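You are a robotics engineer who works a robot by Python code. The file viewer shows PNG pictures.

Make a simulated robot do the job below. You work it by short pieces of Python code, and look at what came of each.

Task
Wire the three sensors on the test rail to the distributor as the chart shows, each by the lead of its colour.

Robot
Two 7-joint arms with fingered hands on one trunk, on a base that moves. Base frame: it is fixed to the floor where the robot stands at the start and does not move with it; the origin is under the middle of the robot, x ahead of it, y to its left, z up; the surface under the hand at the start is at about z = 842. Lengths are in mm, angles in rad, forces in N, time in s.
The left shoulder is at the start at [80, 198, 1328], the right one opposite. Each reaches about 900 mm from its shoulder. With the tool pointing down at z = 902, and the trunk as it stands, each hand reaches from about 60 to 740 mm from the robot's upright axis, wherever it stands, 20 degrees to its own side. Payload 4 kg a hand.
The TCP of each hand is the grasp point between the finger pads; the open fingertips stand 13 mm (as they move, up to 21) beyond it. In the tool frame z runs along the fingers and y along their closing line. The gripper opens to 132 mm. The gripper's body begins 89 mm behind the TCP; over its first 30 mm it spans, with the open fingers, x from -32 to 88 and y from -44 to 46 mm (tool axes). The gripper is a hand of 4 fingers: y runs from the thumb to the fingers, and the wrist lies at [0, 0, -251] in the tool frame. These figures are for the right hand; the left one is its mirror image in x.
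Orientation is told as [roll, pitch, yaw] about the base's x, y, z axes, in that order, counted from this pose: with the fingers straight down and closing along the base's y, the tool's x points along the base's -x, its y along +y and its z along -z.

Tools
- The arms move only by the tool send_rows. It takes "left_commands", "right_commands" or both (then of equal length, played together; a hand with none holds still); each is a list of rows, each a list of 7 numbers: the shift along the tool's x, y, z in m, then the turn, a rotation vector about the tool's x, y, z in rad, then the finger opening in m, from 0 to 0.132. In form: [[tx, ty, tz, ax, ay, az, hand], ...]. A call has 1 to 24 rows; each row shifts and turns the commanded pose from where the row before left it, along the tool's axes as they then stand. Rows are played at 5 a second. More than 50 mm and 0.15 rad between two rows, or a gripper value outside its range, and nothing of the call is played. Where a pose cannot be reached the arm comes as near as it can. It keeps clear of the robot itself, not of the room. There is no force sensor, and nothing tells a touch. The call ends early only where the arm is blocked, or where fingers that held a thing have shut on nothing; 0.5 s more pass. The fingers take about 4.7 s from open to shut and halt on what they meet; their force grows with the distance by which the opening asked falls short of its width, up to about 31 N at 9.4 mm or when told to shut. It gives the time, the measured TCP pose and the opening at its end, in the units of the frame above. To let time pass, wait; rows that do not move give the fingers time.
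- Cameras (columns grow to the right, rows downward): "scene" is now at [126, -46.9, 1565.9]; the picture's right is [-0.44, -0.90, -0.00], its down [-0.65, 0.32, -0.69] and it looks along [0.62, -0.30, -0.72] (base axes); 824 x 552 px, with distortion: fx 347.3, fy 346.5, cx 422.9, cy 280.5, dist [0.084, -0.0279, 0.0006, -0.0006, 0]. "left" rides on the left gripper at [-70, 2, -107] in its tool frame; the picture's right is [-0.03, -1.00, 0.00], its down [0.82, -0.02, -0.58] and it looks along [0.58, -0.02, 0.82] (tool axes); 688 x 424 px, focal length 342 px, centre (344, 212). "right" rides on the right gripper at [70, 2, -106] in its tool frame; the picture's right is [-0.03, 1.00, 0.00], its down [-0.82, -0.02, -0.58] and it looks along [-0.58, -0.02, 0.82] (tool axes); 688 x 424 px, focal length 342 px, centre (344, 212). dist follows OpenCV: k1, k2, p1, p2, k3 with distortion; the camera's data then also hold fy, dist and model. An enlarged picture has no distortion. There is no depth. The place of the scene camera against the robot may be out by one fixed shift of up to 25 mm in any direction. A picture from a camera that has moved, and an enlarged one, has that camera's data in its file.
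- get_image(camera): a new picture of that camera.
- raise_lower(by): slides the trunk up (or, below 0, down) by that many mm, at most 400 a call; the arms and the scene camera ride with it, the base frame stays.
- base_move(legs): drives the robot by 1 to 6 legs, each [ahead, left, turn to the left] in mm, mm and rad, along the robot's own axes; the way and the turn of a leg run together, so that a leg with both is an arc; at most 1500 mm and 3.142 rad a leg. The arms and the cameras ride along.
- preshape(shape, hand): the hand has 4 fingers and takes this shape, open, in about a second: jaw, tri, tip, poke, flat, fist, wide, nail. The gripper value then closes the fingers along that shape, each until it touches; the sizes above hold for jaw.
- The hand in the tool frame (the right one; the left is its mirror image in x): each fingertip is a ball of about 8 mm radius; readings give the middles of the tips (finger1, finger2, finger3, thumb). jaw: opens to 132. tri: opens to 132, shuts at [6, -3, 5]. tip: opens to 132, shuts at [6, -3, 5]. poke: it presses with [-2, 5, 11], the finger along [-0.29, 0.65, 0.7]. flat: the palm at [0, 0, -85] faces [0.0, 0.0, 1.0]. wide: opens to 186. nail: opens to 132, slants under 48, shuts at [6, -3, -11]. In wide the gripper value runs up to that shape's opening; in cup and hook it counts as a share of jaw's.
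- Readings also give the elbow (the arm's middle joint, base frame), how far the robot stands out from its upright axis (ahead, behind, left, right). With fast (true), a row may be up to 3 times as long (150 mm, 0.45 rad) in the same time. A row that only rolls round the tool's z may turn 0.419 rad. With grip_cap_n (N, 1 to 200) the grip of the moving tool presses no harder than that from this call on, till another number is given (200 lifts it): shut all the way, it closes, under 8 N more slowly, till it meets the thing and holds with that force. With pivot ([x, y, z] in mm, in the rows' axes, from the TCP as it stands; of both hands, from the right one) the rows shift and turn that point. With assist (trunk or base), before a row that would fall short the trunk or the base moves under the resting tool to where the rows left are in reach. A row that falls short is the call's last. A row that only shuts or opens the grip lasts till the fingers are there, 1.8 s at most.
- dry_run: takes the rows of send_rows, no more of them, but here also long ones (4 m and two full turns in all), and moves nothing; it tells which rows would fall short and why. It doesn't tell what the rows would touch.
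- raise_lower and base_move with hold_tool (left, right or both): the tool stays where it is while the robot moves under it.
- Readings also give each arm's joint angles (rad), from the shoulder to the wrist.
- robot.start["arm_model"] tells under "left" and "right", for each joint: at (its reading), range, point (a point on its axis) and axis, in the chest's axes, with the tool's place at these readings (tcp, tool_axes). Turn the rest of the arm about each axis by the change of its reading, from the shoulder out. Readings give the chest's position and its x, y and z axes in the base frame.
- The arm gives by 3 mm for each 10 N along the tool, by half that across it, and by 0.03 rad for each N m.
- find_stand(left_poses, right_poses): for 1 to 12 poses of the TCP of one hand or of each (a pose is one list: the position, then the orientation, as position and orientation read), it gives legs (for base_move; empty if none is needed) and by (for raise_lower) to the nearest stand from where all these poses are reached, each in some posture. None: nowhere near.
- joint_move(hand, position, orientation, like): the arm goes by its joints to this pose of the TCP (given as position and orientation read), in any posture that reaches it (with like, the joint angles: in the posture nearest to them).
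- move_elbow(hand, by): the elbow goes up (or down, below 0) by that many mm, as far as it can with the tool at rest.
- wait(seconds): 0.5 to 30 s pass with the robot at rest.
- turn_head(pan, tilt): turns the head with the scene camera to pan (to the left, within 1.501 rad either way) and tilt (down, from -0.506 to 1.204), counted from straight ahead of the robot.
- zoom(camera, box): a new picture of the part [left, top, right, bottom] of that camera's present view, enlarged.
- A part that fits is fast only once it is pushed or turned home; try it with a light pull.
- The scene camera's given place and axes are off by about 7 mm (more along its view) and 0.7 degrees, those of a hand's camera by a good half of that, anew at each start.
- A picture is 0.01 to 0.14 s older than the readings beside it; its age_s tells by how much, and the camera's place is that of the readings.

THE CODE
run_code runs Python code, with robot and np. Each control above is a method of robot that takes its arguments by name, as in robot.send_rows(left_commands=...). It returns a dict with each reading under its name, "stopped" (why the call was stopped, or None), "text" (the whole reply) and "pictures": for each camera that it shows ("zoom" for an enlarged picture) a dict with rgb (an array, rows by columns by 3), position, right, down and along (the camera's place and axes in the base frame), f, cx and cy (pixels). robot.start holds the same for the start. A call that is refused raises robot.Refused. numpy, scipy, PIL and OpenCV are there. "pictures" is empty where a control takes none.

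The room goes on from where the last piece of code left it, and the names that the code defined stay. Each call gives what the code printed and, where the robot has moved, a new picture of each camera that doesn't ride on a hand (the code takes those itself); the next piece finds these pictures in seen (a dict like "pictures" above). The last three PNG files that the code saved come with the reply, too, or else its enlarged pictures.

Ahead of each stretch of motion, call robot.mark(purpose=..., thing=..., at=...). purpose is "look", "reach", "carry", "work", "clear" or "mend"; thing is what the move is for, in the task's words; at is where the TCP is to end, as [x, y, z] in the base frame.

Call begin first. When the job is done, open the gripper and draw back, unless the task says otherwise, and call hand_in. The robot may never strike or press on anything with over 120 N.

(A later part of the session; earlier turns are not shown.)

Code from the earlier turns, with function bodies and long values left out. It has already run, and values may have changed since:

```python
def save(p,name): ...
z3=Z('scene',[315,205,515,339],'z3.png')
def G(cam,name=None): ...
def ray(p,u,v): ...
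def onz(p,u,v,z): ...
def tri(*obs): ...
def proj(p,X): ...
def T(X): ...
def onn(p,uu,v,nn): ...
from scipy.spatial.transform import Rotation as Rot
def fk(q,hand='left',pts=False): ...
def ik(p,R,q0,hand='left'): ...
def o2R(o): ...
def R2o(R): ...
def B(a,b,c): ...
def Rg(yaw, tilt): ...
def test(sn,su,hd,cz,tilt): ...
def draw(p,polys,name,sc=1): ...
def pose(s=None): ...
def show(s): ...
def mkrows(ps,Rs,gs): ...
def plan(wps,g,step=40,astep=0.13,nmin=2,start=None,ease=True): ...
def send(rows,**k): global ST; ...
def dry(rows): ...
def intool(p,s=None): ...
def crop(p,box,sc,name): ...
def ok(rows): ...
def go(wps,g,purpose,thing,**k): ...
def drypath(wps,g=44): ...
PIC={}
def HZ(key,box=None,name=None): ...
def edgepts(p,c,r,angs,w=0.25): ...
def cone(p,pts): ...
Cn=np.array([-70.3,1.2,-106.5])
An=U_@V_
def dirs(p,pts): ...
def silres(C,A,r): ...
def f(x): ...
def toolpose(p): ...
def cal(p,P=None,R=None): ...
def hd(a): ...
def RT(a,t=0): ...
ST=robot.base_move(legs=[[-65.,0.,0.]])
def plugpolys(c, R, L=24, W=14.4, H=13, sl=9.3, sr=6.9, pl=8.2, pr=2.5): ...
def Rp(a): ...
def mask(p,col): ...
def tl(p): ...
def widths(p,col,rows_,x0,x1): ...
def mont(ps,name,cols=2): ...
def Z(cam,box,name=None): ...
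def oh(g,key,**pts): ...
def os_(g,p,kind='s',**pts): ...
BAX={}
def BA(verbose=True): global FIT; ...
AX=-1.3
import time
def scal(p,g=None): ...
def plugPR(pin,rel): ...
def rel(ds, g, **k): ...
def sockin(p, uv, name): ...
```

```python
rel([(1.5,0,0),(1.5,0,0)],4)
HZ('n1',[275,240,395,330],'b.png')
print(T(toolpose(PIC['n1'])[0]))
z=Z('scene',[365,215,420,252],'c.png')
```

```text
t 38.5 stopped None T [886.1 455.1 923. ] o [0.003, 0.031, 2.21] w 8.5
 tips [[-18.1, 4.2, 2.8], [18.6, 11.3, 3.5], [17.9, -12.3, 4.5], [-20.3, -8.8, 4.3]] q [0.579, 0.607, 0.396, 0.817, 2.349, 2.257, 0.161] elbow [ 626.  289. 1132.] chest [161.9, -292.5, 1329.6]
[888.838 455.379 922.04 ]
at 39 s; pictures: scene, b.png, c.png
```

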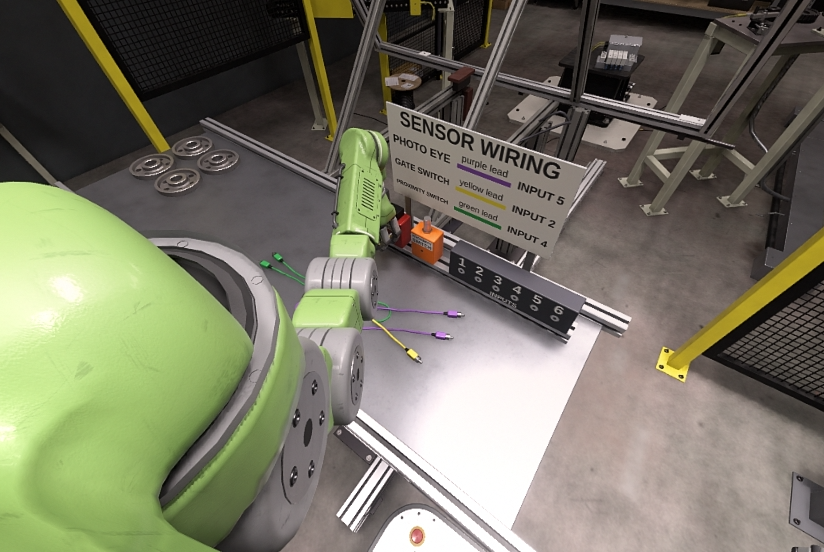

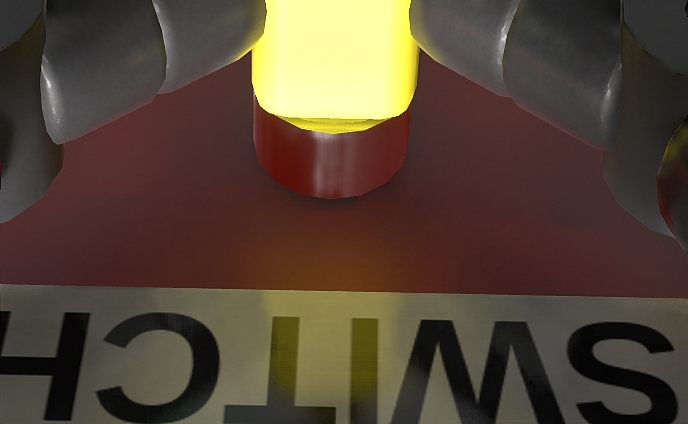

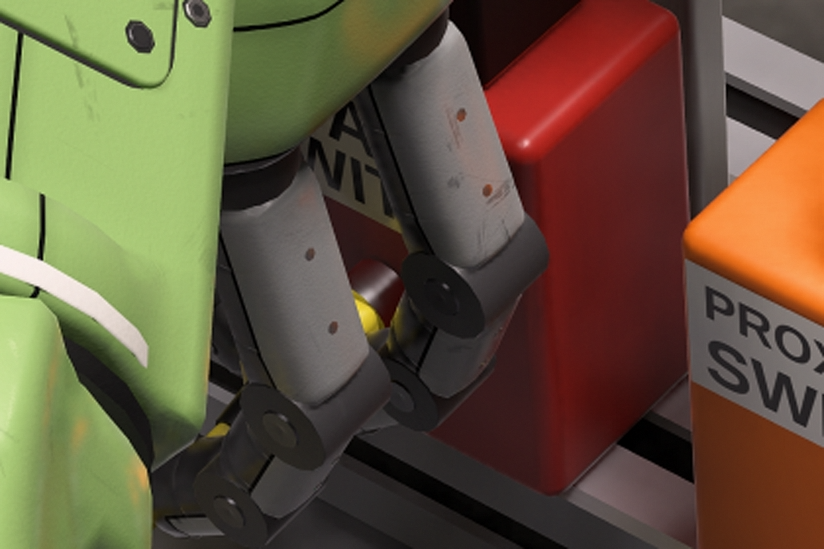

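```python
robot.mark(purpose='work',thing='light pull on the yellow plug in the gate switch',at=[float(v) for v in B(885,455,922)])
rel([(-4,0,0),(-3.3,0,0)],4)
HZ('o1',[275,240,395,330],'b.png')
print(T(toolpose(PIC['o1'])[0]))
z=Z('scene',[365,215,420,252],'c.png')
so=Z('scene',[370,295,480,375],'a.png')
```

```text
t 40.3 stopped None T [884.8 455.7 923.3] o [0.002, 0.036, 2.209] w 6.6
 tips [[-18.4, 4.3, 2.8], [17.7, 12.1, 5.2], [18.4, -13.2, 5.5], [-20.3, -8.8, 4.3]] q [0.586, 0.576, 0.424, 0.843, 2.339, 2.279, 0.14] elbow [ 619.  288. 1131.] chest [165.4, -295.8, 1328.9]
[886.527 455.519 922.998]
at 40 s; pictures: scene, b.png, c.png, a.png
```

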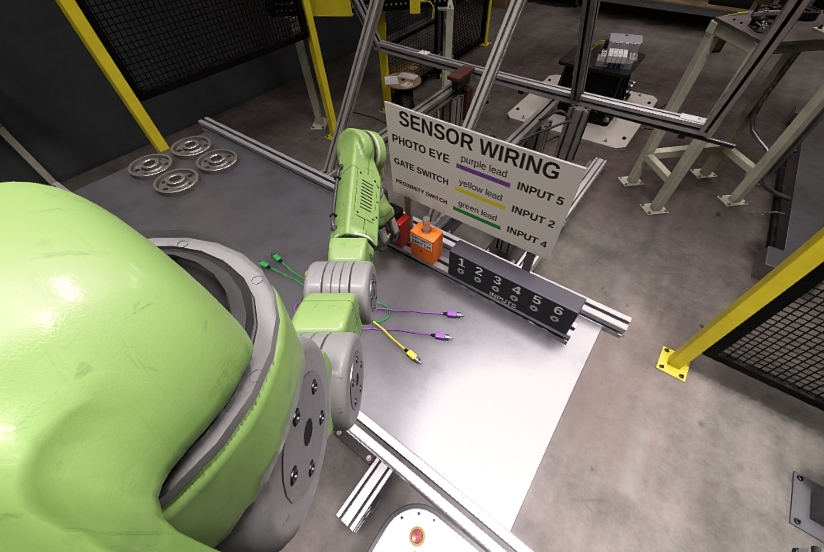

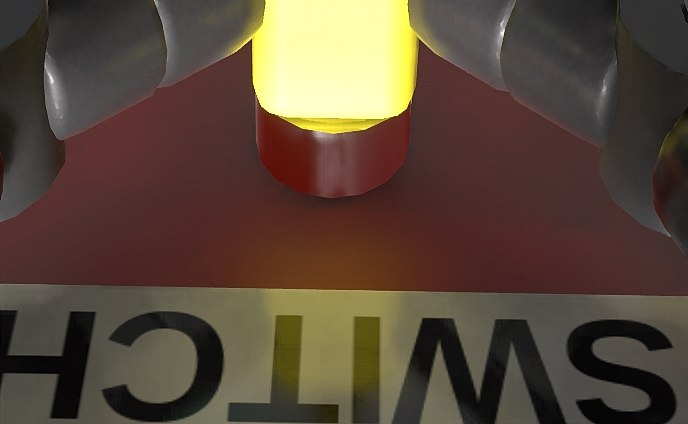

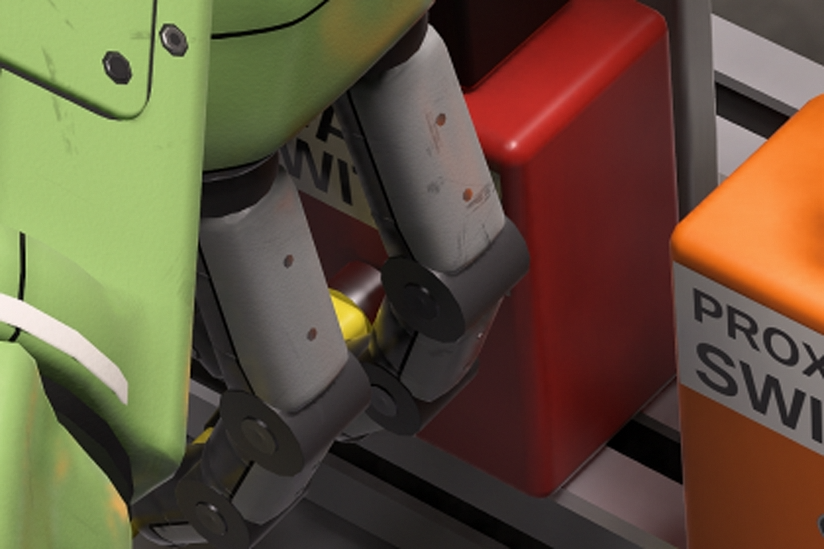

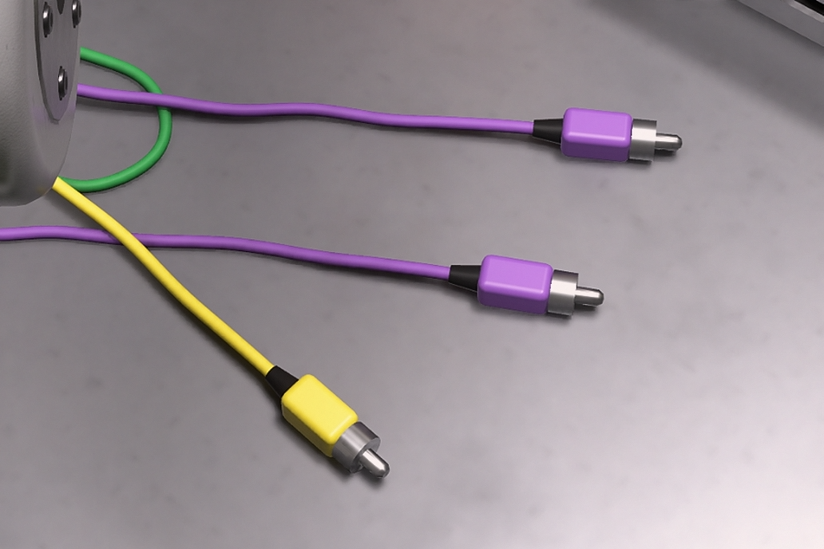

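```python
def plugfrom(p,pin,rel_,z=847):
    a=onz(p,*pin,z);b=onz(p,*rel_,z);d=T(a-b);ang=np.degrees(np.arctan2(d[1],d[0]))
    c=(a+b)/2-2.4*hd(ang);print('plug',T(c),ang,np.linalg.norm(d));return c,ang
s_=scal(so);cP2,aP2=plugfrom(s_,(595,297),(451,274));cP1,aP1=plugfrom(s_,(674,142),(534,128));plugfrom(s_,(381,467),(271,372))
pl=[(708,266),(560,272),(400,277),(240,285),(203,320),(260,346),(430,355),(560,335),(693,315)]
print('purple length',sum(np.linalg.norm(onz(z3,*a,850)-onz(z3,*b,850)) for a,b in zip(pl,pl[1:])))
def release(thing,g=24):
    p0,R0_=pose();robot.mark(purpose='clear',thing=thing,at=[float(v) for v in p0-14*hd(AX)+[0,0,32]])
    rel([(0.7,0,0),(0,0,0),(0,0,0),(-1,0,8),(-4,0,12),(-10,0,12)],g)
release('yellow plug in the gate switch')
HZ('p0',None,'c.png')
pg=cP2-19*hd(aP2);pg[2]=882
go([(B(825,360,950),RT(-25)),(pg,RT(aP2))],24,'reach','purple lead plug',step=40)
time.sleep(0.5)
HZ('q1',[240,140,420,280],'b.png');print(T(pg),T(toolpose(PIC['q1'])[0]))
z=Z('scene',[340,190,440,270],'a.png')
```

```text
plug [779.495 203.722 847.   ] -66.57564381506636 48.1733164953597
plug [844.977 212.07  847.   ] -63.137686017884235 48.47547747897638
plug [705.045 230.273 847.   ] -98.81295685267219 48.85609961990719
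purple length 723.5813626716721
t 43.0 stopped None T [870.6 456.4 954.2] o [0.002, 0.036, 2.209] w 25.2
 tips [[-18.7, 20.2, 5.6], [18.0, 20.3, 5.4], [17.7, -20.1, 4.8], [-18.7, -19.5, 4.6]] q [0.599, 0.508, 0.56, 0.862, 2.227, 2.44, 0.016] elbow [ 615.  285. 1135.] chest [164.7, -295.2, 1329.8]
10 rows
t 46.1 stopped None T [770.8 219.7 882.5] o [-0.001, -0.004, 1.06] w 25.2
 tips [[-18.7, 20.2, 5.6], [18.0, 20.3, 5.4], [17.7, -20.1, 4.8], [-18.7, -19.5, 4.6]] q [0.197, -0.415, 1.089, 1.225, 2.203, 2.433, -0.733] elbow [ 475.  160. 1072.] chest [164.0, -295.2, 1333.7]
[771.941 221.156 882.   ] [770.329 220.198 882.213]
at 46 s; pictures: scene, c.png, b.png, a.png
```

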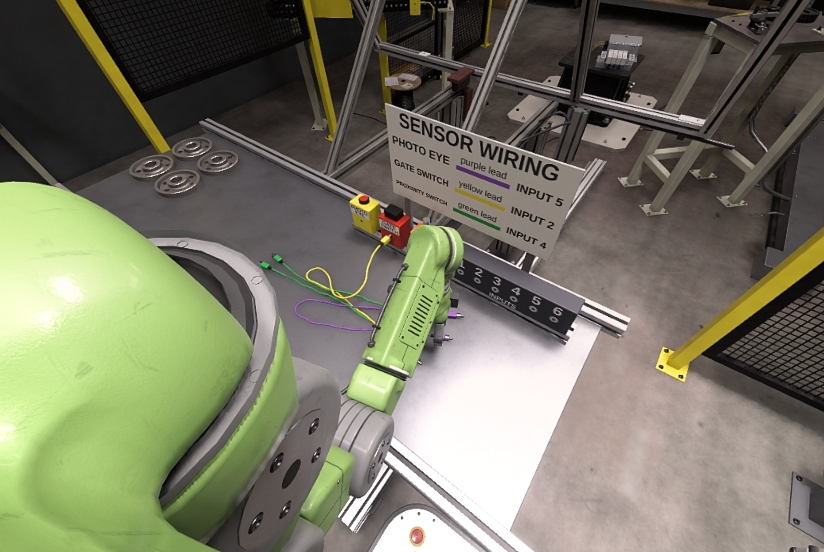

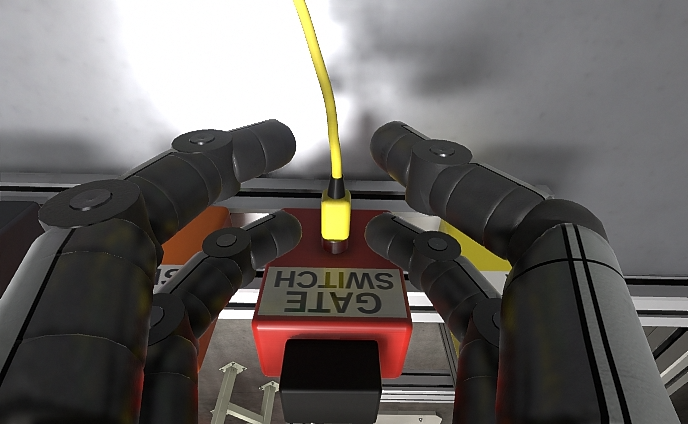

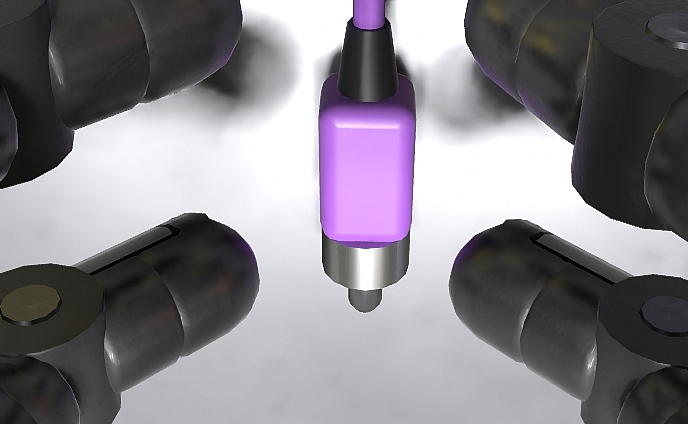

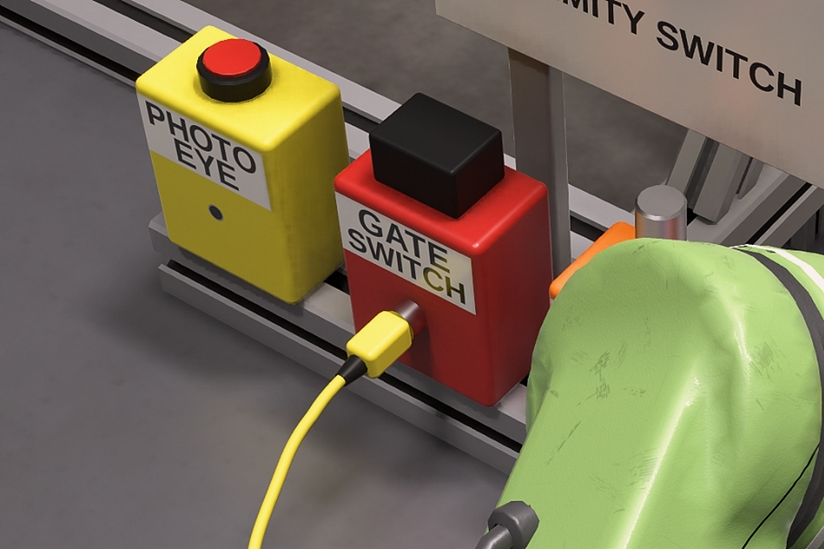

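```python
def grasp(key,pin,rel_,thing,zt=853.3):
    P,R=toolpose(PIC[key]);P2_,_=pose();P=P.copy();P[2]=(P[2]+P2_[2])/2
    c,a=plugfrom(cal(PIC[key],P,R),pin,rel_)
    pg=c-20.5*hd(a);pg[2]=zt;assert np.linalg.norm((pg-P)[:2])<15
    rows=plan([(pg+[0,0,13],RT(a)),(pg,RT(a))],24,step=12,start=(P,R))
    rows+=[[0,0,0,0,0,0,0.024],[0,0,0,0,0,0,0.004],[0,0,0,0,0,0,0.004]]
    assert ok(rows)
    robot.mark(purpose='reach',thing=thing,at=[float(v) for v in pg]);send(rows);print('aim',T(pg))
    t=np.array(ST['left_fingertips']);assert t[1,1]-t[2,1]>19,'no plug'
    p0,R0_=pose()
    go([(p0+[0,0,30],R0_)],4,'carry',thing,step=14)
grasp('q1',(365,296),(369,26),'purple lead plug')
HZ('r3',[285,185,385,300],'a.png');HZ('r0',None,'b.png')
sr=Z('scene',[405,300,485,355],'c.png')
```

```text
plug [779.074 203.836 847.   ] -66.87365441716791 48.75712263903649
t 49.1 stopped None T [770.9 222.8 856.9] o [-0.001, 0.006, 1.062] w 7.8
 tips [[-17.8, 5.9, 2.9], [18.1, 10.5, 5.1], [18.1, -11.7, 4.1], [-19.1, -7.2, 2.7]] q [0.209, -0.379, 0.986, 1.234, 2.286, 2.33, -0.67] elbow [ 475.  160. 1058.] chest [163.6, -295.2, 1333.7]
aim [771.023 222.689 853.3  ]
3 rows
t 50.2 stopped None T [771.4 223.8 883.7] o [0.001, 0.005, 1.062] w 7.2
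 tips [[-18.0, 6.7, 2.7], [18.2, 11.1, 4.4], [17.2, -12.8, 5.6], [-19.4, -7.4, 3.5]] q [0.209, -0.408, 1.086, 1.223, 2.208, 2.438, -0.747] elbow [ 476.  160. 1070.] chest [164.0, -295.2, 1333.7]
at 51 s; pictures: scene, a.png, b.png, c.png
```

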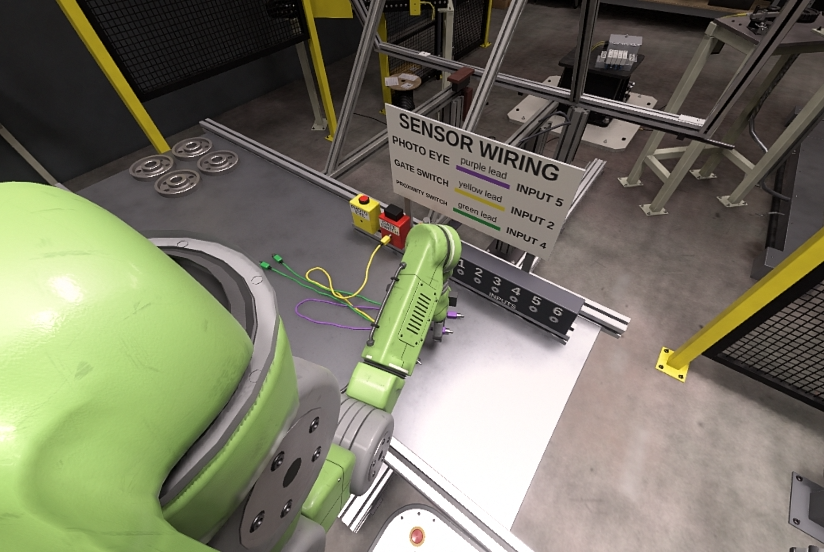

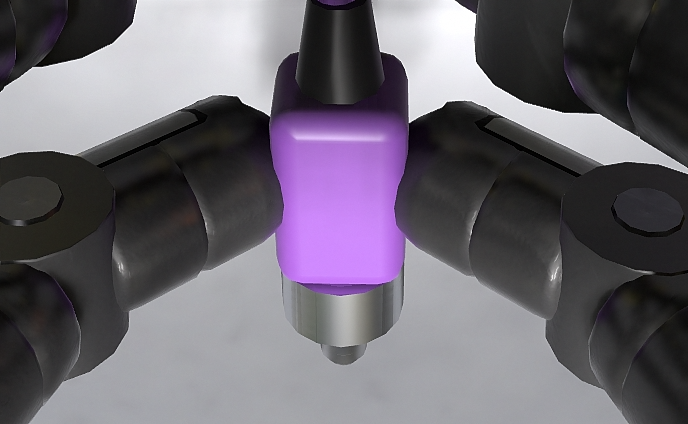

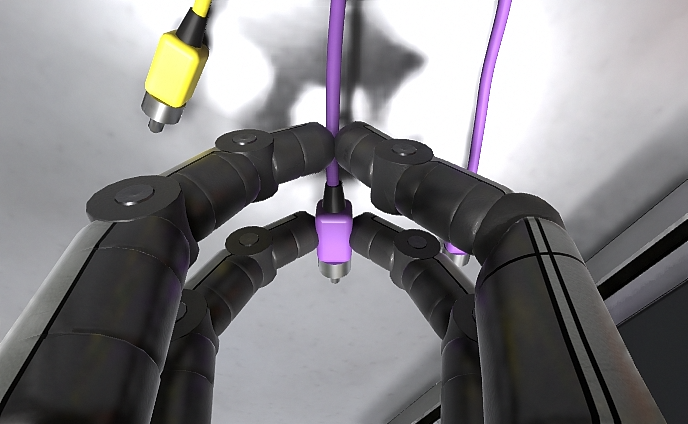

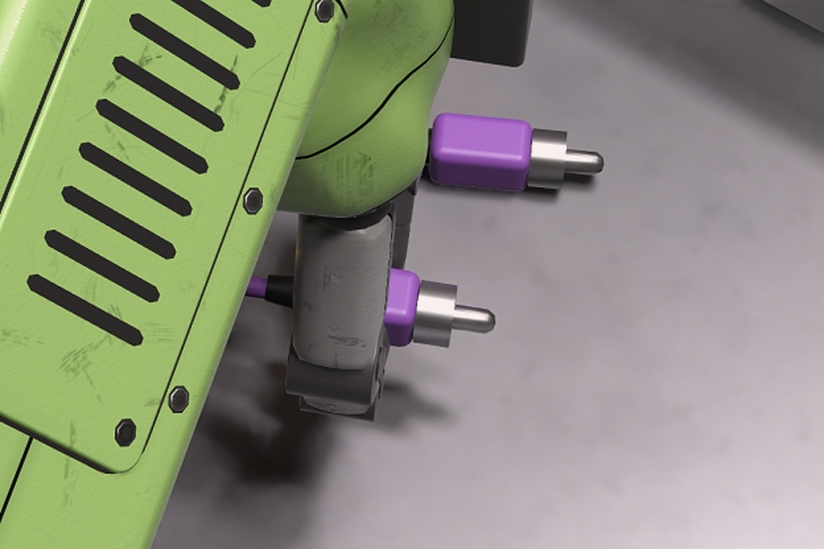

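```python
oh('r','r3',H_p2=(344,344),H_r2=(338,0));os_('r',sr,H_p2=(485,321),H_r2=(268,288),P1p=(594,162));os_('o',so,P1p=(674,142),P1r=(534,128),P2pb=(595,297),P2rb=(451,274),Y2p=(381,467),Y2r=(271,372))
oh('q','q1',P2pb=(365,296),P2rb=(369,26));oh('r','r0',Y2p=(156,126),Y2r=(198,12))
BAX['@p2']=np.array([47.,0,7]);BAX['@r2']=np.array([-2.,0,5])
BA()
CC=Cn+BAX['hc'][:3];CA=An@Rot.from_rotvec(BAX['hc'][3:]).as_matrix().T
def aim(k,sock,gap):
    pin=BAX['@p%d'%k];d=pin-BAX['@r%d'%k];pit=np.degrees(np.arctan2(d[2],d[0]));yw=np.degrees(np.arctan2(d[1],d[0]))
    print('pitch',pit,'yaw',yw,'len',np.linalg.norm(d))
    Rt=RT(AX+yw,np.clip(pit+0.5,0,8))
    return BAX[sock]-hd(AX)*gap-Rt@pin,Rt
pt,Rt=aim(2,'in5',22);print(T(pt))
go([(B(805,120,915),RT(-25,1)),(pt,Rt)],4,'carry','purple lead plug to input 5',step=32)
time.sleep(0.5)
HZ('s0',None,'a.png');HZ('s1',[225,175,445,365],'b.png')
s_s=Z('scene',[480,265,580,335],'c.png')
print(T(toolpose(PIC['s1'])[0]))
```

```text
hc [ 4.817 -3.229  8.066  0.002  0.001 -0.   ] s [ -3.536   8.811 -14.712   0.009  -0.012  -0.005] line [922.408   0.024 915.999] rms 0.48617260586499006
Y1p [740.696 209.707 848.483]
Y1r [747.953 258.006 849.481]
in1 [921.088 240.124 916.028]
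@p1 [48.199 -0.747  5.571]
@r1 [-0.938 -1.045  3.301]
gate [926.245 454.809 916.097]
in2 [919.87  194.535 915.967]
in3 [918.639 148.479 915.939]
in4 [917.526 102.873 915.943]
in5 [916.491  56.836 916.029]
in6 [915.382  11.09  916.013]
photo [928.59  554.517 916.053]
prox [923.647 355.026 915.927]
@p2 [45.765 -1.181  7.689]
@r2 [-2.689 -0.003  6.663]
{'a': [-0.0, 1.3, 0.8], 'b': [0.8, 2.2, 0.4], 'c': [-0.6, 1.9, 0.6], 'd': [0.1, 0.9, -0.6], 'e': [0.0, 0.0, 0.1], 'g': [0.0, 0.1, 0.1], 'h': [0.4, -0.4, -0.1], 'i': [-0.1, 0.0, -0.1], 'j': [-0.0, 0.1, -0.1], 'r': [-0.7, -0.5, -0.1], 'q': [0.3, -0.1, 0.1]}
[('h', 'b', 'P2r', np.float64(1.6)), ('h', 'a', 'P2r', np.float64(1.5)), ('s0', '0', 'Y1p', np.float64(1.4)), ('s0', '0', 'Y2r', np.float64(1.2))]
pitch 1.2128084532195842 yaw -1.39233099926296 len 48.48003396939437
[848.517  58.315 922.347]
10 rows
t 53.3 stopped None T [849.   57.5 921.8] o [0.003, 0.028, 2.181] w 3.0
 tips [[-18.5, 7.6, 3.8], [17.6, 12.0, 5.9], [18.1, -13.7, 6.0], [-19.8, -9.0, 5.3]] q [-0.204, 0.03, 0.749, 1.251, 2.019, 2.667, 0.602] elbow [ 557.  119. 1072.] chest [163.9, -295.7, 1333.7]
[849.203  57.285 921.654]
at 54 s; pictures: scene, a.png, b.png, c.png
```

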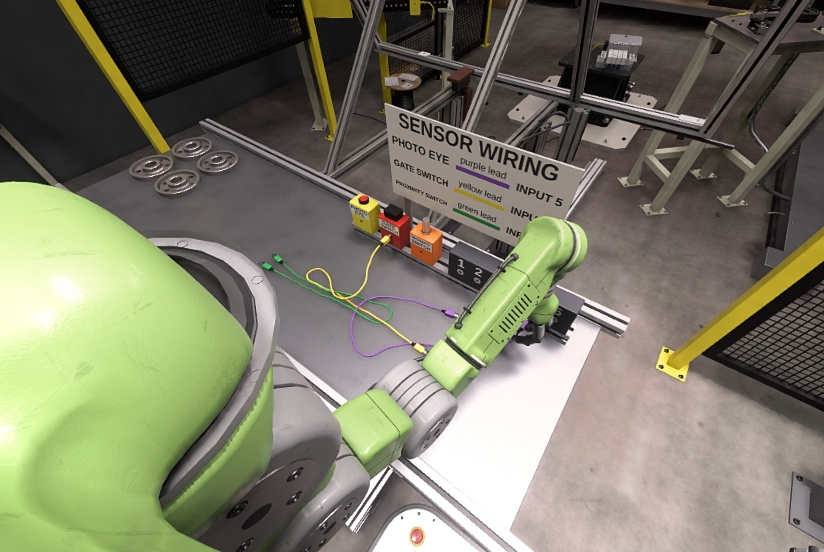

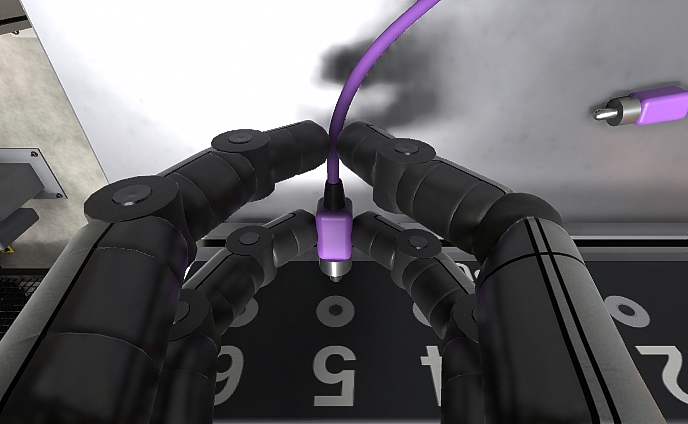

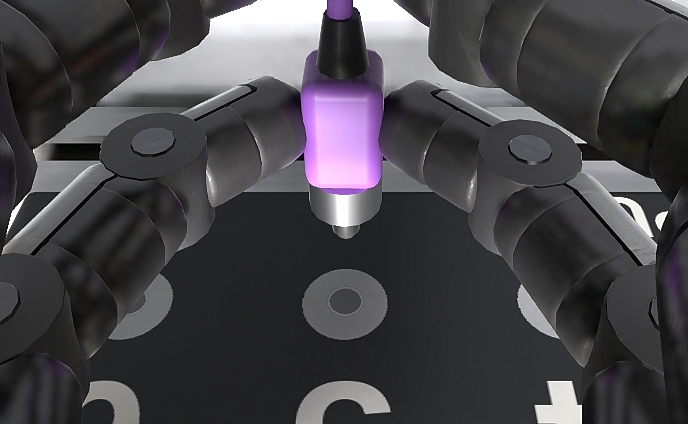

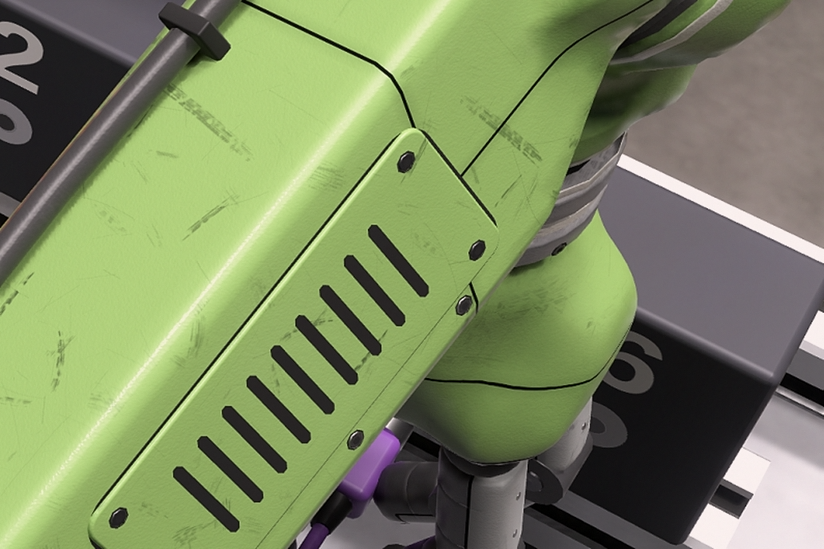

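```python
HZ('s2',[570,270,685,350]);HZ('s3',[285,175,385,300]);HZ('s4',[275,250,395,340])
mont([PIC[k] for k in('s2','s3','s4')],'a.png')
print([T(toolpose(PIC[k])[0]) for k in('s1','s2','s4')])
```

```text
[array([849.203,  57.285, 921.654]), array([849.203,  57.285, 921.654]), array([849.203,  57.285, 921.654])]
at 54 s; pictures: a.png
```

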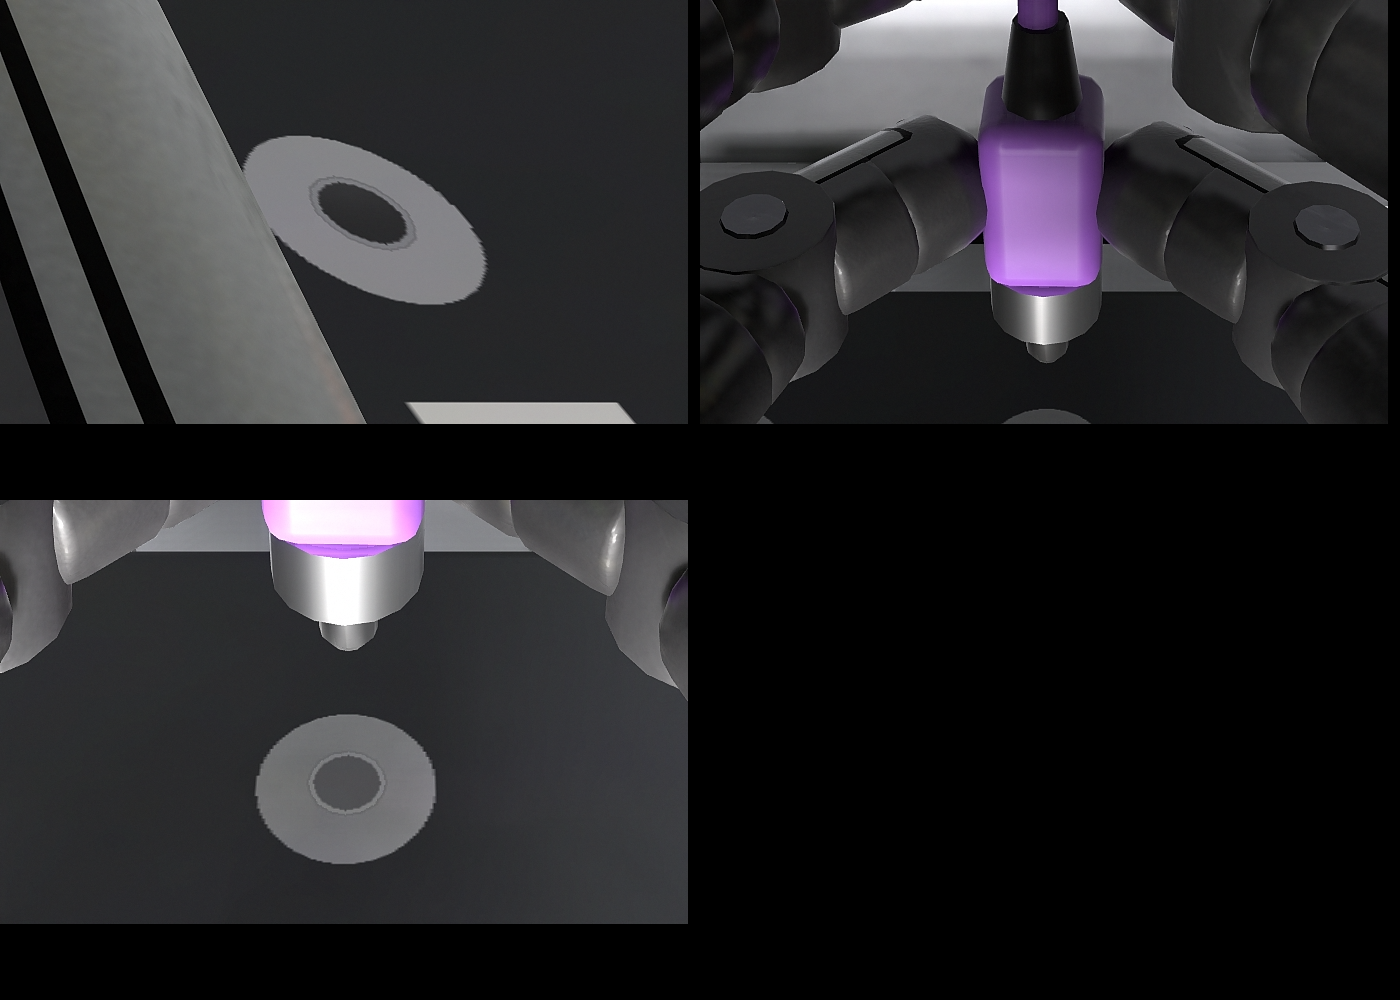

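```python
oh('s','s4',in5=(348,283),H_p2=(348,123));oh('s','s2',in2=(363,213));oh('s','s3',H_r2=(340,23));os_('s',s_s,H_r2=(319,528))
def refit(v=True):
    global CC,CA
    BA(v);CC=Cn+BAX['hc'][:3];CA=An@Rot.from_rotvec(BAX['hc'][3:]).as_matrix().T
refit()
def offs(g,k,sock,key=None,pinuv=None):
    P,R=FIT[g];pin=BAX['@p%d'%k]
    if key:
        o,d=ray(tl(PIC[key]),*pinuv);pin=o+d*((pin-o)@d)
    D=BAX[sock]-(P+R@pin);a=hd(AX);o=np.array([D@a,D@np.cross([0,0,1],a),D[2]]);print('offset ahead,left,up',o,'pin',pin);return o
o=offs('s',2,'in5','s4',(348,123))
c=cal(PIC['s4'],*FIT['s']);print('ring',77.5/c['f']*((BAX['in5']-c['position'])@c['along']))
for key,k,w in(('s4',2,152.5),('j1',1,155)):
    c=tl(PIC[key]);print('sleeve',w/c['f']*((BAX['@p%d'%k]-[11,0,0]-c['position'])@c['along']))
assert abs(o[1])<5 and abs(o[2])<5
robot.mark(purpose='work',thing='purple plug into input 5',at=[float(v) for v in pose()[0]+hd(AX)*(o[0]+7)])
f_=o[0]-4.5
rel([(f_*.35,o[1]*.5,o[2]*.5),(f_*.45,o[1]*.5,o[2]*.5),(f_*.2,0,0)],4)
HZ('t1',[275,240,395,330],'b.png');HZ('t0',None,'a.png')
print(T(toolpose(PIC['t1'])[0]))
```

```text
hc [ 4.93  -3.479  8.121  0.002  0.     0.002] s [ -4.888   8.67  -13.557   0.009  -0.012  -0.005] line [922.566   0.025 915.758] rms 0.5467966522482427
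Y1p [740.486 209.148 847.796]
Y1r [747.85  257.582 848.72 ]
in1 [921.249 239.516 915.715]
@p1 [48.721 -0.658  6.091]
@r1 [-0.545 -1.052  3.888]
gate [926.482 454.67  915.856]
in2 [919.886 193.812 915.761]
in3 [918.701 147.639 915.689]
in4 [917.564 101.934 915.705]
in5 [916.487  55.759 915.833]
in6 [915.375   9.962 915.78 ]
photo [928.87  554.599 915.807]
prox [923.849 354.663 915.679]
@p2 [46.069 -1.306  8.661]
@r2 [-2.616 -0.188  7.856]
{'a': [0.2, 1.2, 0.8], 'b': [0.8, 2.1, 0.3], 'c': [-0.6, 1.9, 0.7], 'd': [0.3, 0.8, -0.6], 'e': [0.0, 0.1, 0.1], 'g': [0.0, 0.1, 0.0], 'h': [0.3, -0.3, -0.0], 'i': [-0.1, 0.1, -0.1], 'j': [-0.1, 0.0, -0.1], 'r': [-0.6, -0.7, 0.1], 'q': [0.1, -0.1, 0.0], 's': [0.1, 0.1, -0.1]}
[('h', 'r', '@r2', np.float64(2.3)), ('h', 'r', '@p2', np.float64(1.8)), ('h', 'b', 'P2r', np.float64(1.6)), ('h', 'r', 'Y2r', np.float64(1.6))]
offset ahead,left,up [21.165 -0.295  2.119] pin [45.754 -1.506  8.989]
ring 7.825174824739012
sleeve 13.748535916608748
sleeve 13.918863513158978
t 54.9 stopped None T [864.2  57.3 924.1] o [0.002, 0.027, 2.179] w 4.4
 tips [[-17.8, 10.1, 5.8], [18.2, 13.1, 5.5], [18.4, -13.0, 5.3], [-19.2, -9.4, 5.0]] q [-0.199, 0.101, 0.705, 1.213, 2.044, 2.639, 0.62] elbow [ 571.  114. 1078.] chest [163.2, -295.8, 1334.5]
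[866.197  56.493 923.498]
at 55 s; pictures: scene, b.png, a.png
```

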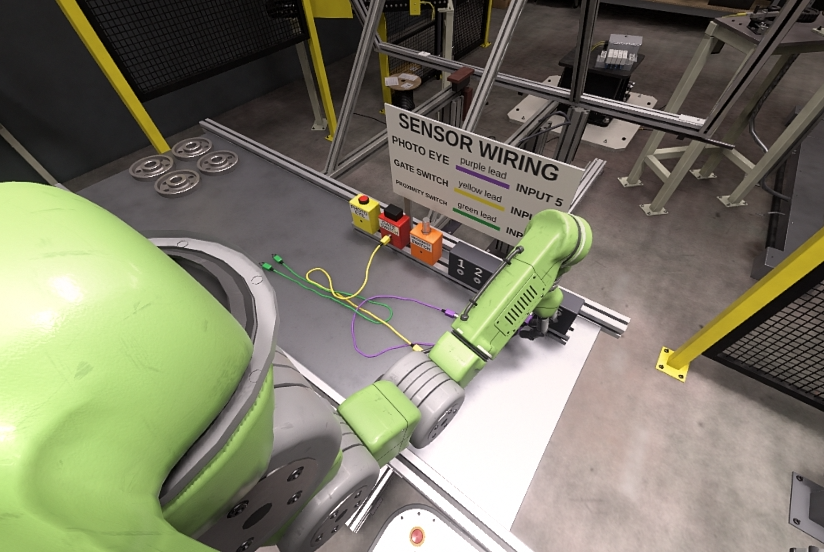

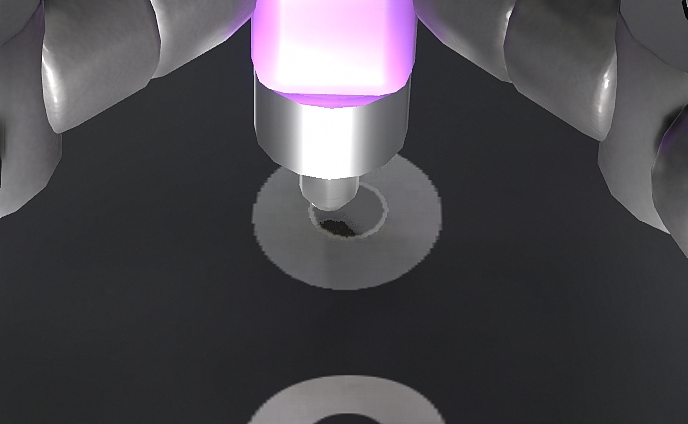

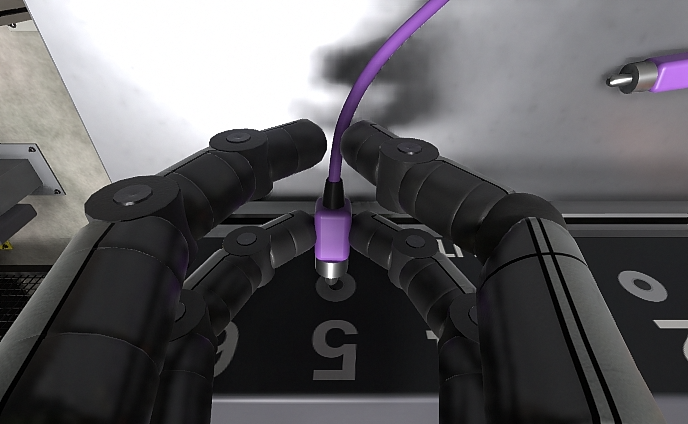

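```python
rel([(0,1.2,0),(0,0,0)],0)
HZ('u1',[275,240,395,330],'b.png');HZ('u0',None,'a.png')
print(T(toolpose(PIC['u1'])[0]))
```

```text
t 56.4 stopped None T [864.5  57.6 924.4] o [0.002, 0.027, 2.177] w 0.1
 tips [[-18.3, 5.0, 6.6], [18.2, 13.1, 5.5], [17.6, -12.2, 6.6], [-19.9, -4.5, 5.8]] q [-0.199, 0.103, 0.705, 1.213, 2.044, 2.639, 0.618] elbow [ 573.  116. 1076.] chest [163.3, -295.8, 1334.5]
[866.493  56.751 923.398]
at 57 s; pictures: scene, b.png, a.png
```

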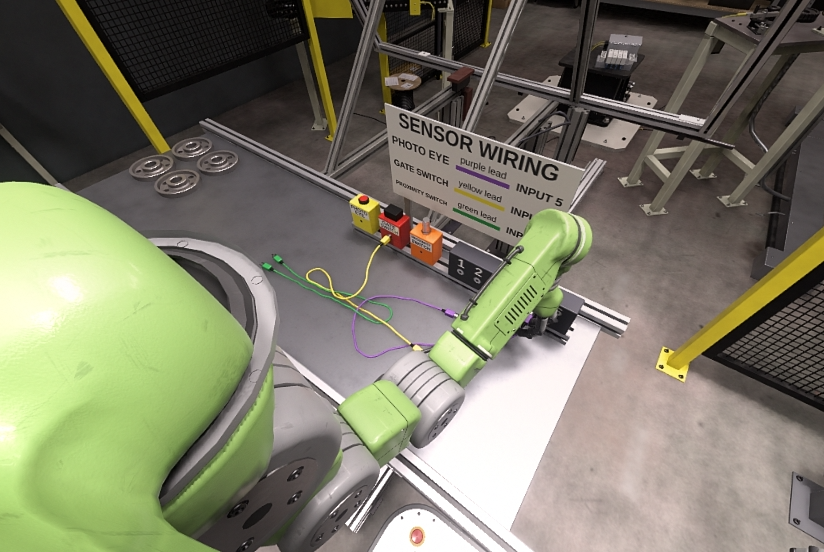

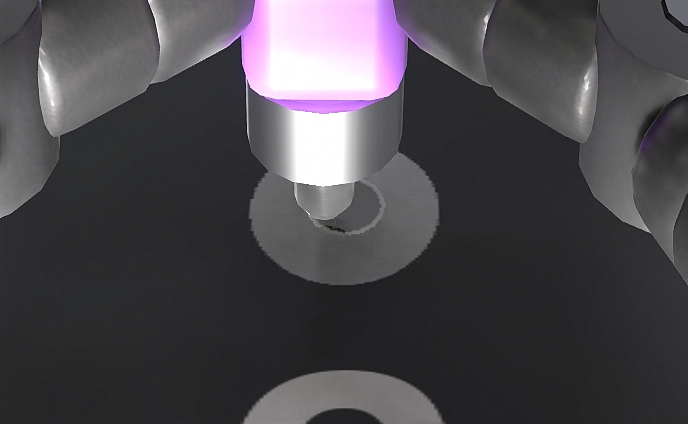

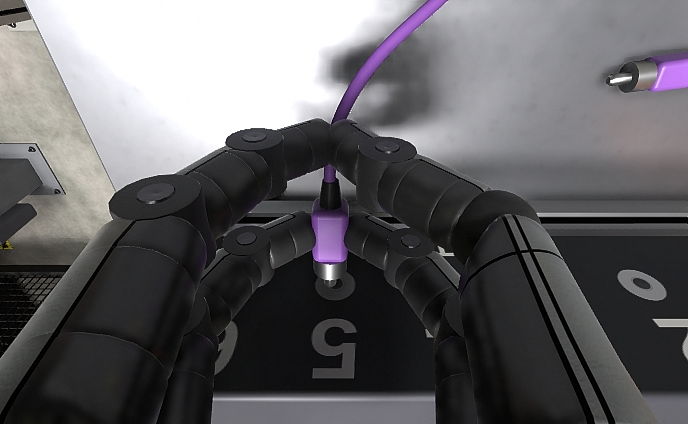

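```python
rel([(0.3,2.2,-1.6)],0)
HZ('u1',[275,240,395,330],'b.png')
print(T(toolpose(PIC['u1'])[0]))
```

```text
t 61.3 stopped None T [866.   59.9 922.2] o [0.003, 0.027, 2.177] w 0.1
 tips [[-18.1, 6.4, 5.9], [18.0, 11.2, 5.2], [18.7, -10.3, 5.2], [-19.1, -3.8, 4.9]] q [-0.192, 0.103, 0.698, 1.216, 2.051, 2.632, 0.62] elbow [ 568.  114. 1075.] chest [163.3, -295.8, 1334.5]
[866.701  59.842 922.526]
at 62 s; pictures: scene, b.png
```

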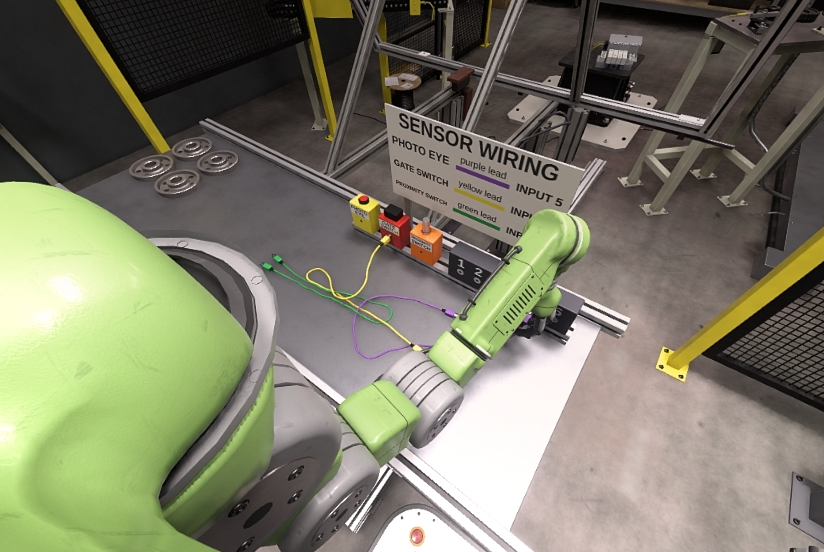

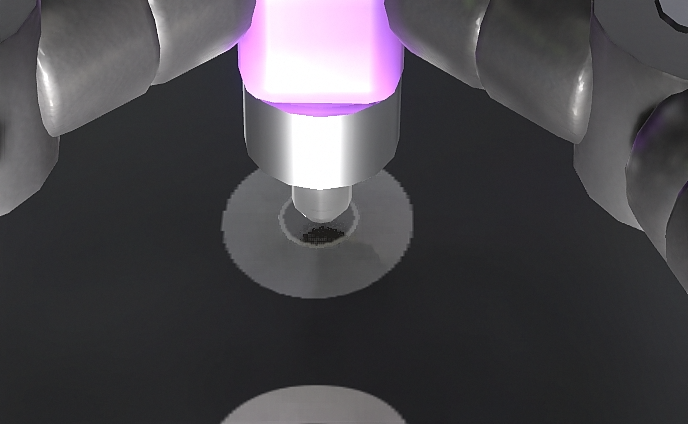

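```python
rel([(1.5,-0.2,-0.5),(3,0,0),(3,0,0),(3,0,0),(3,0,0),(1.5,0,0)],0)
HZ('v1',[275,240,395,330],'a.png');print(T(toolpose(PIC['v1'])[0]))
rel([(1.5,0,0),(1.5,0,0)],0)
HZ('v2',[275,240,395,330],'b.png');print(T(toolpose(PIC['v2'])[0]))
HZ('v0',None,'c.png')
```

```text
t 67.1 stopped None T [874.1  60.1 919.6] o [0.0, 0.022, 2.177] w 0.1
 tips [[-18.1, 6.4, 5.9], [18.4, 12.9, 4.2], [18.7, -10.3, 5.2], [-18.1, -3.4, 5.2]] q [-0.19, 0.164, 0.653, 1.178, 2.073, 2.602, 0.641] elbow [ 584.  116. 1081.] chest [160.8, -292.2, 1333.7]
[874.764  59.333 920.341]
t 68.4 stopped None T [879.   58.6 920.2] o [0.0, 0.02, 2.177] w 0.1
 tips [[-18.1, 6.4, 5.9], [18.4, 12.9, 4.2], [18.7, -10.3, 5.2], [-18.1, -3.4, 5.2]] q [-0.19, 0.178, 0.644, 1.169, 2.079, 2.597, 0.644] elbow [ 586.  115. 1081.] chest [161.7, -294.0, 1332.6]
[878.938  58.26  921.579]
at 69 s; pictures: scene, a.png, b.png, c.png
```

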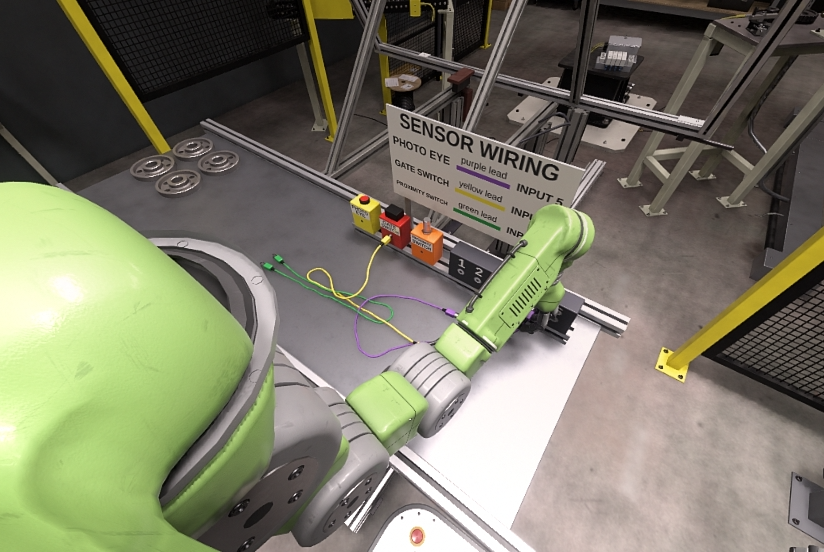

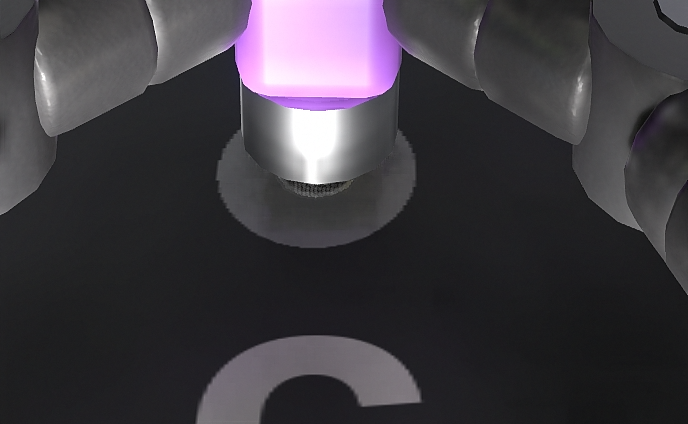

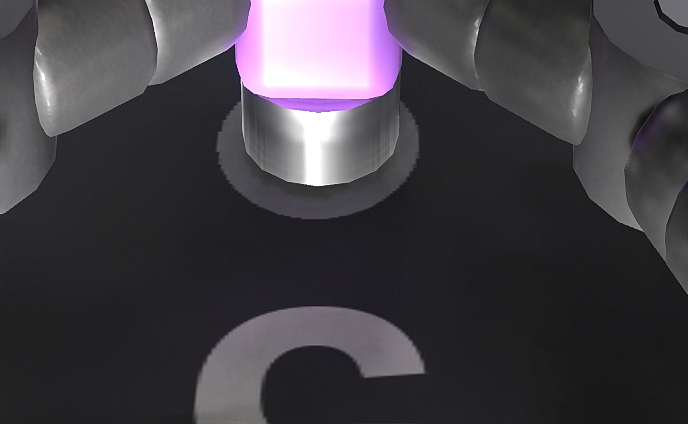

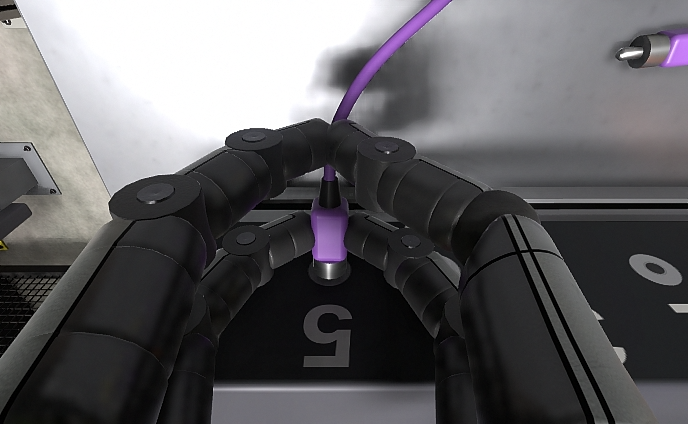

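```python
rel([(2,0,0),(1.5,0,0)],0)
HZ('v1',[275,240,395,330],'a.png');print(T(toolpose(PIC['v1'])[0]))
```

```text
t 73.8 stopped None T [879.1  58.5 921.2] o [0.001, 0.019, 2.18] w 0.1
 tips [[-17.0, 6.1, 6.8], [18.4, 12.9, 4.2], [18.7, -10.3, 5.2], [-18.1, -3.4, 5.2]] q [-0.188, 0.192, 0.634, 1.162, 2.084, 2.592, 0.649] elbow [ 590.  112. 1082.] chest [160.2, -292.4, 1333.9]
[879.133  57.628 920.529]
at 74 s; pictures: scene, a.png
```

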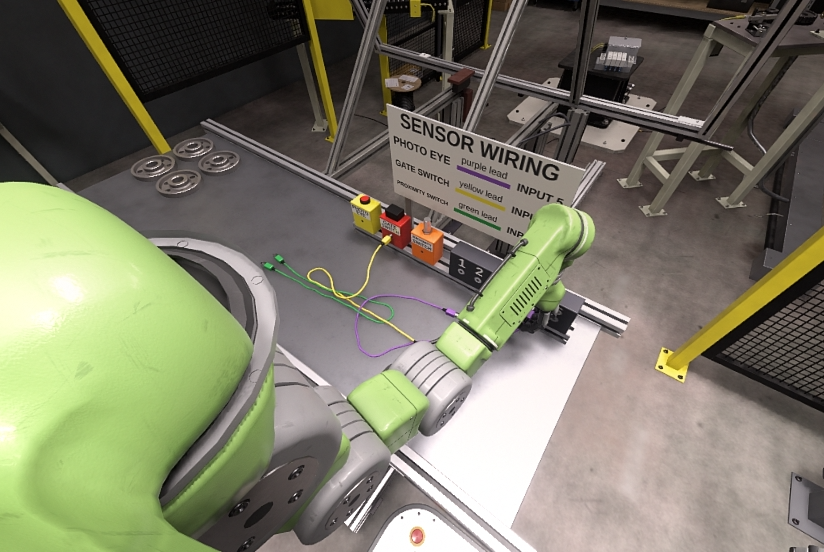

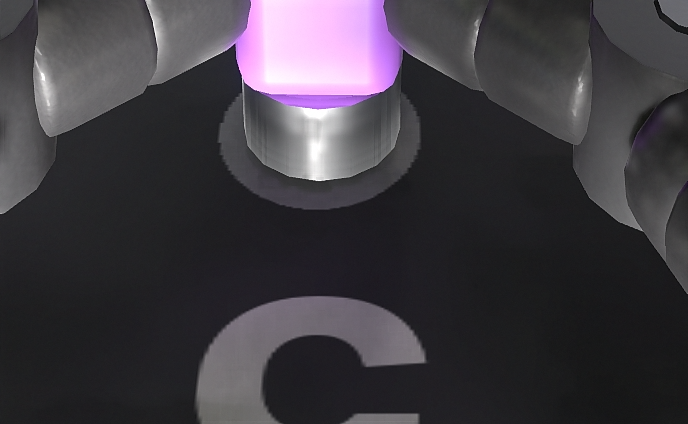

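```python
robot.mark(purpose='work',thing='light pull on the purple plug in input 5',at=[float(v) for v in B(877,58,921)])
rel([(-5,0,0),(-5.3,0,0)],0)
HZ('v2',[275,240,395,330],'b.png');print(T(toolpose(PIC['v2'])[0]))
sv=Z('scene',[250,235,470,382],'a.png')
```

```text
t 75.0 stopped None T [876.9  58.1 921.5] o [-0.003, 0.026, 2.178] w 0.1
 tips [[-17.0, 6.1, 6.8], [18.4, 12.9, 4.2], [18.7, -10.3, 5.2], [-18.1, -3.4, 5.2]] q [-0.192, 0.159, 0.66, 1.185, 2.068, 2.606, 0.637] elbow [ 581.  112. 1081.] chest [163.4, -296.4, 1333.1]
[877.09   57.921 922.732]
at 76 s; pictures: scene, b.png, a.png
```

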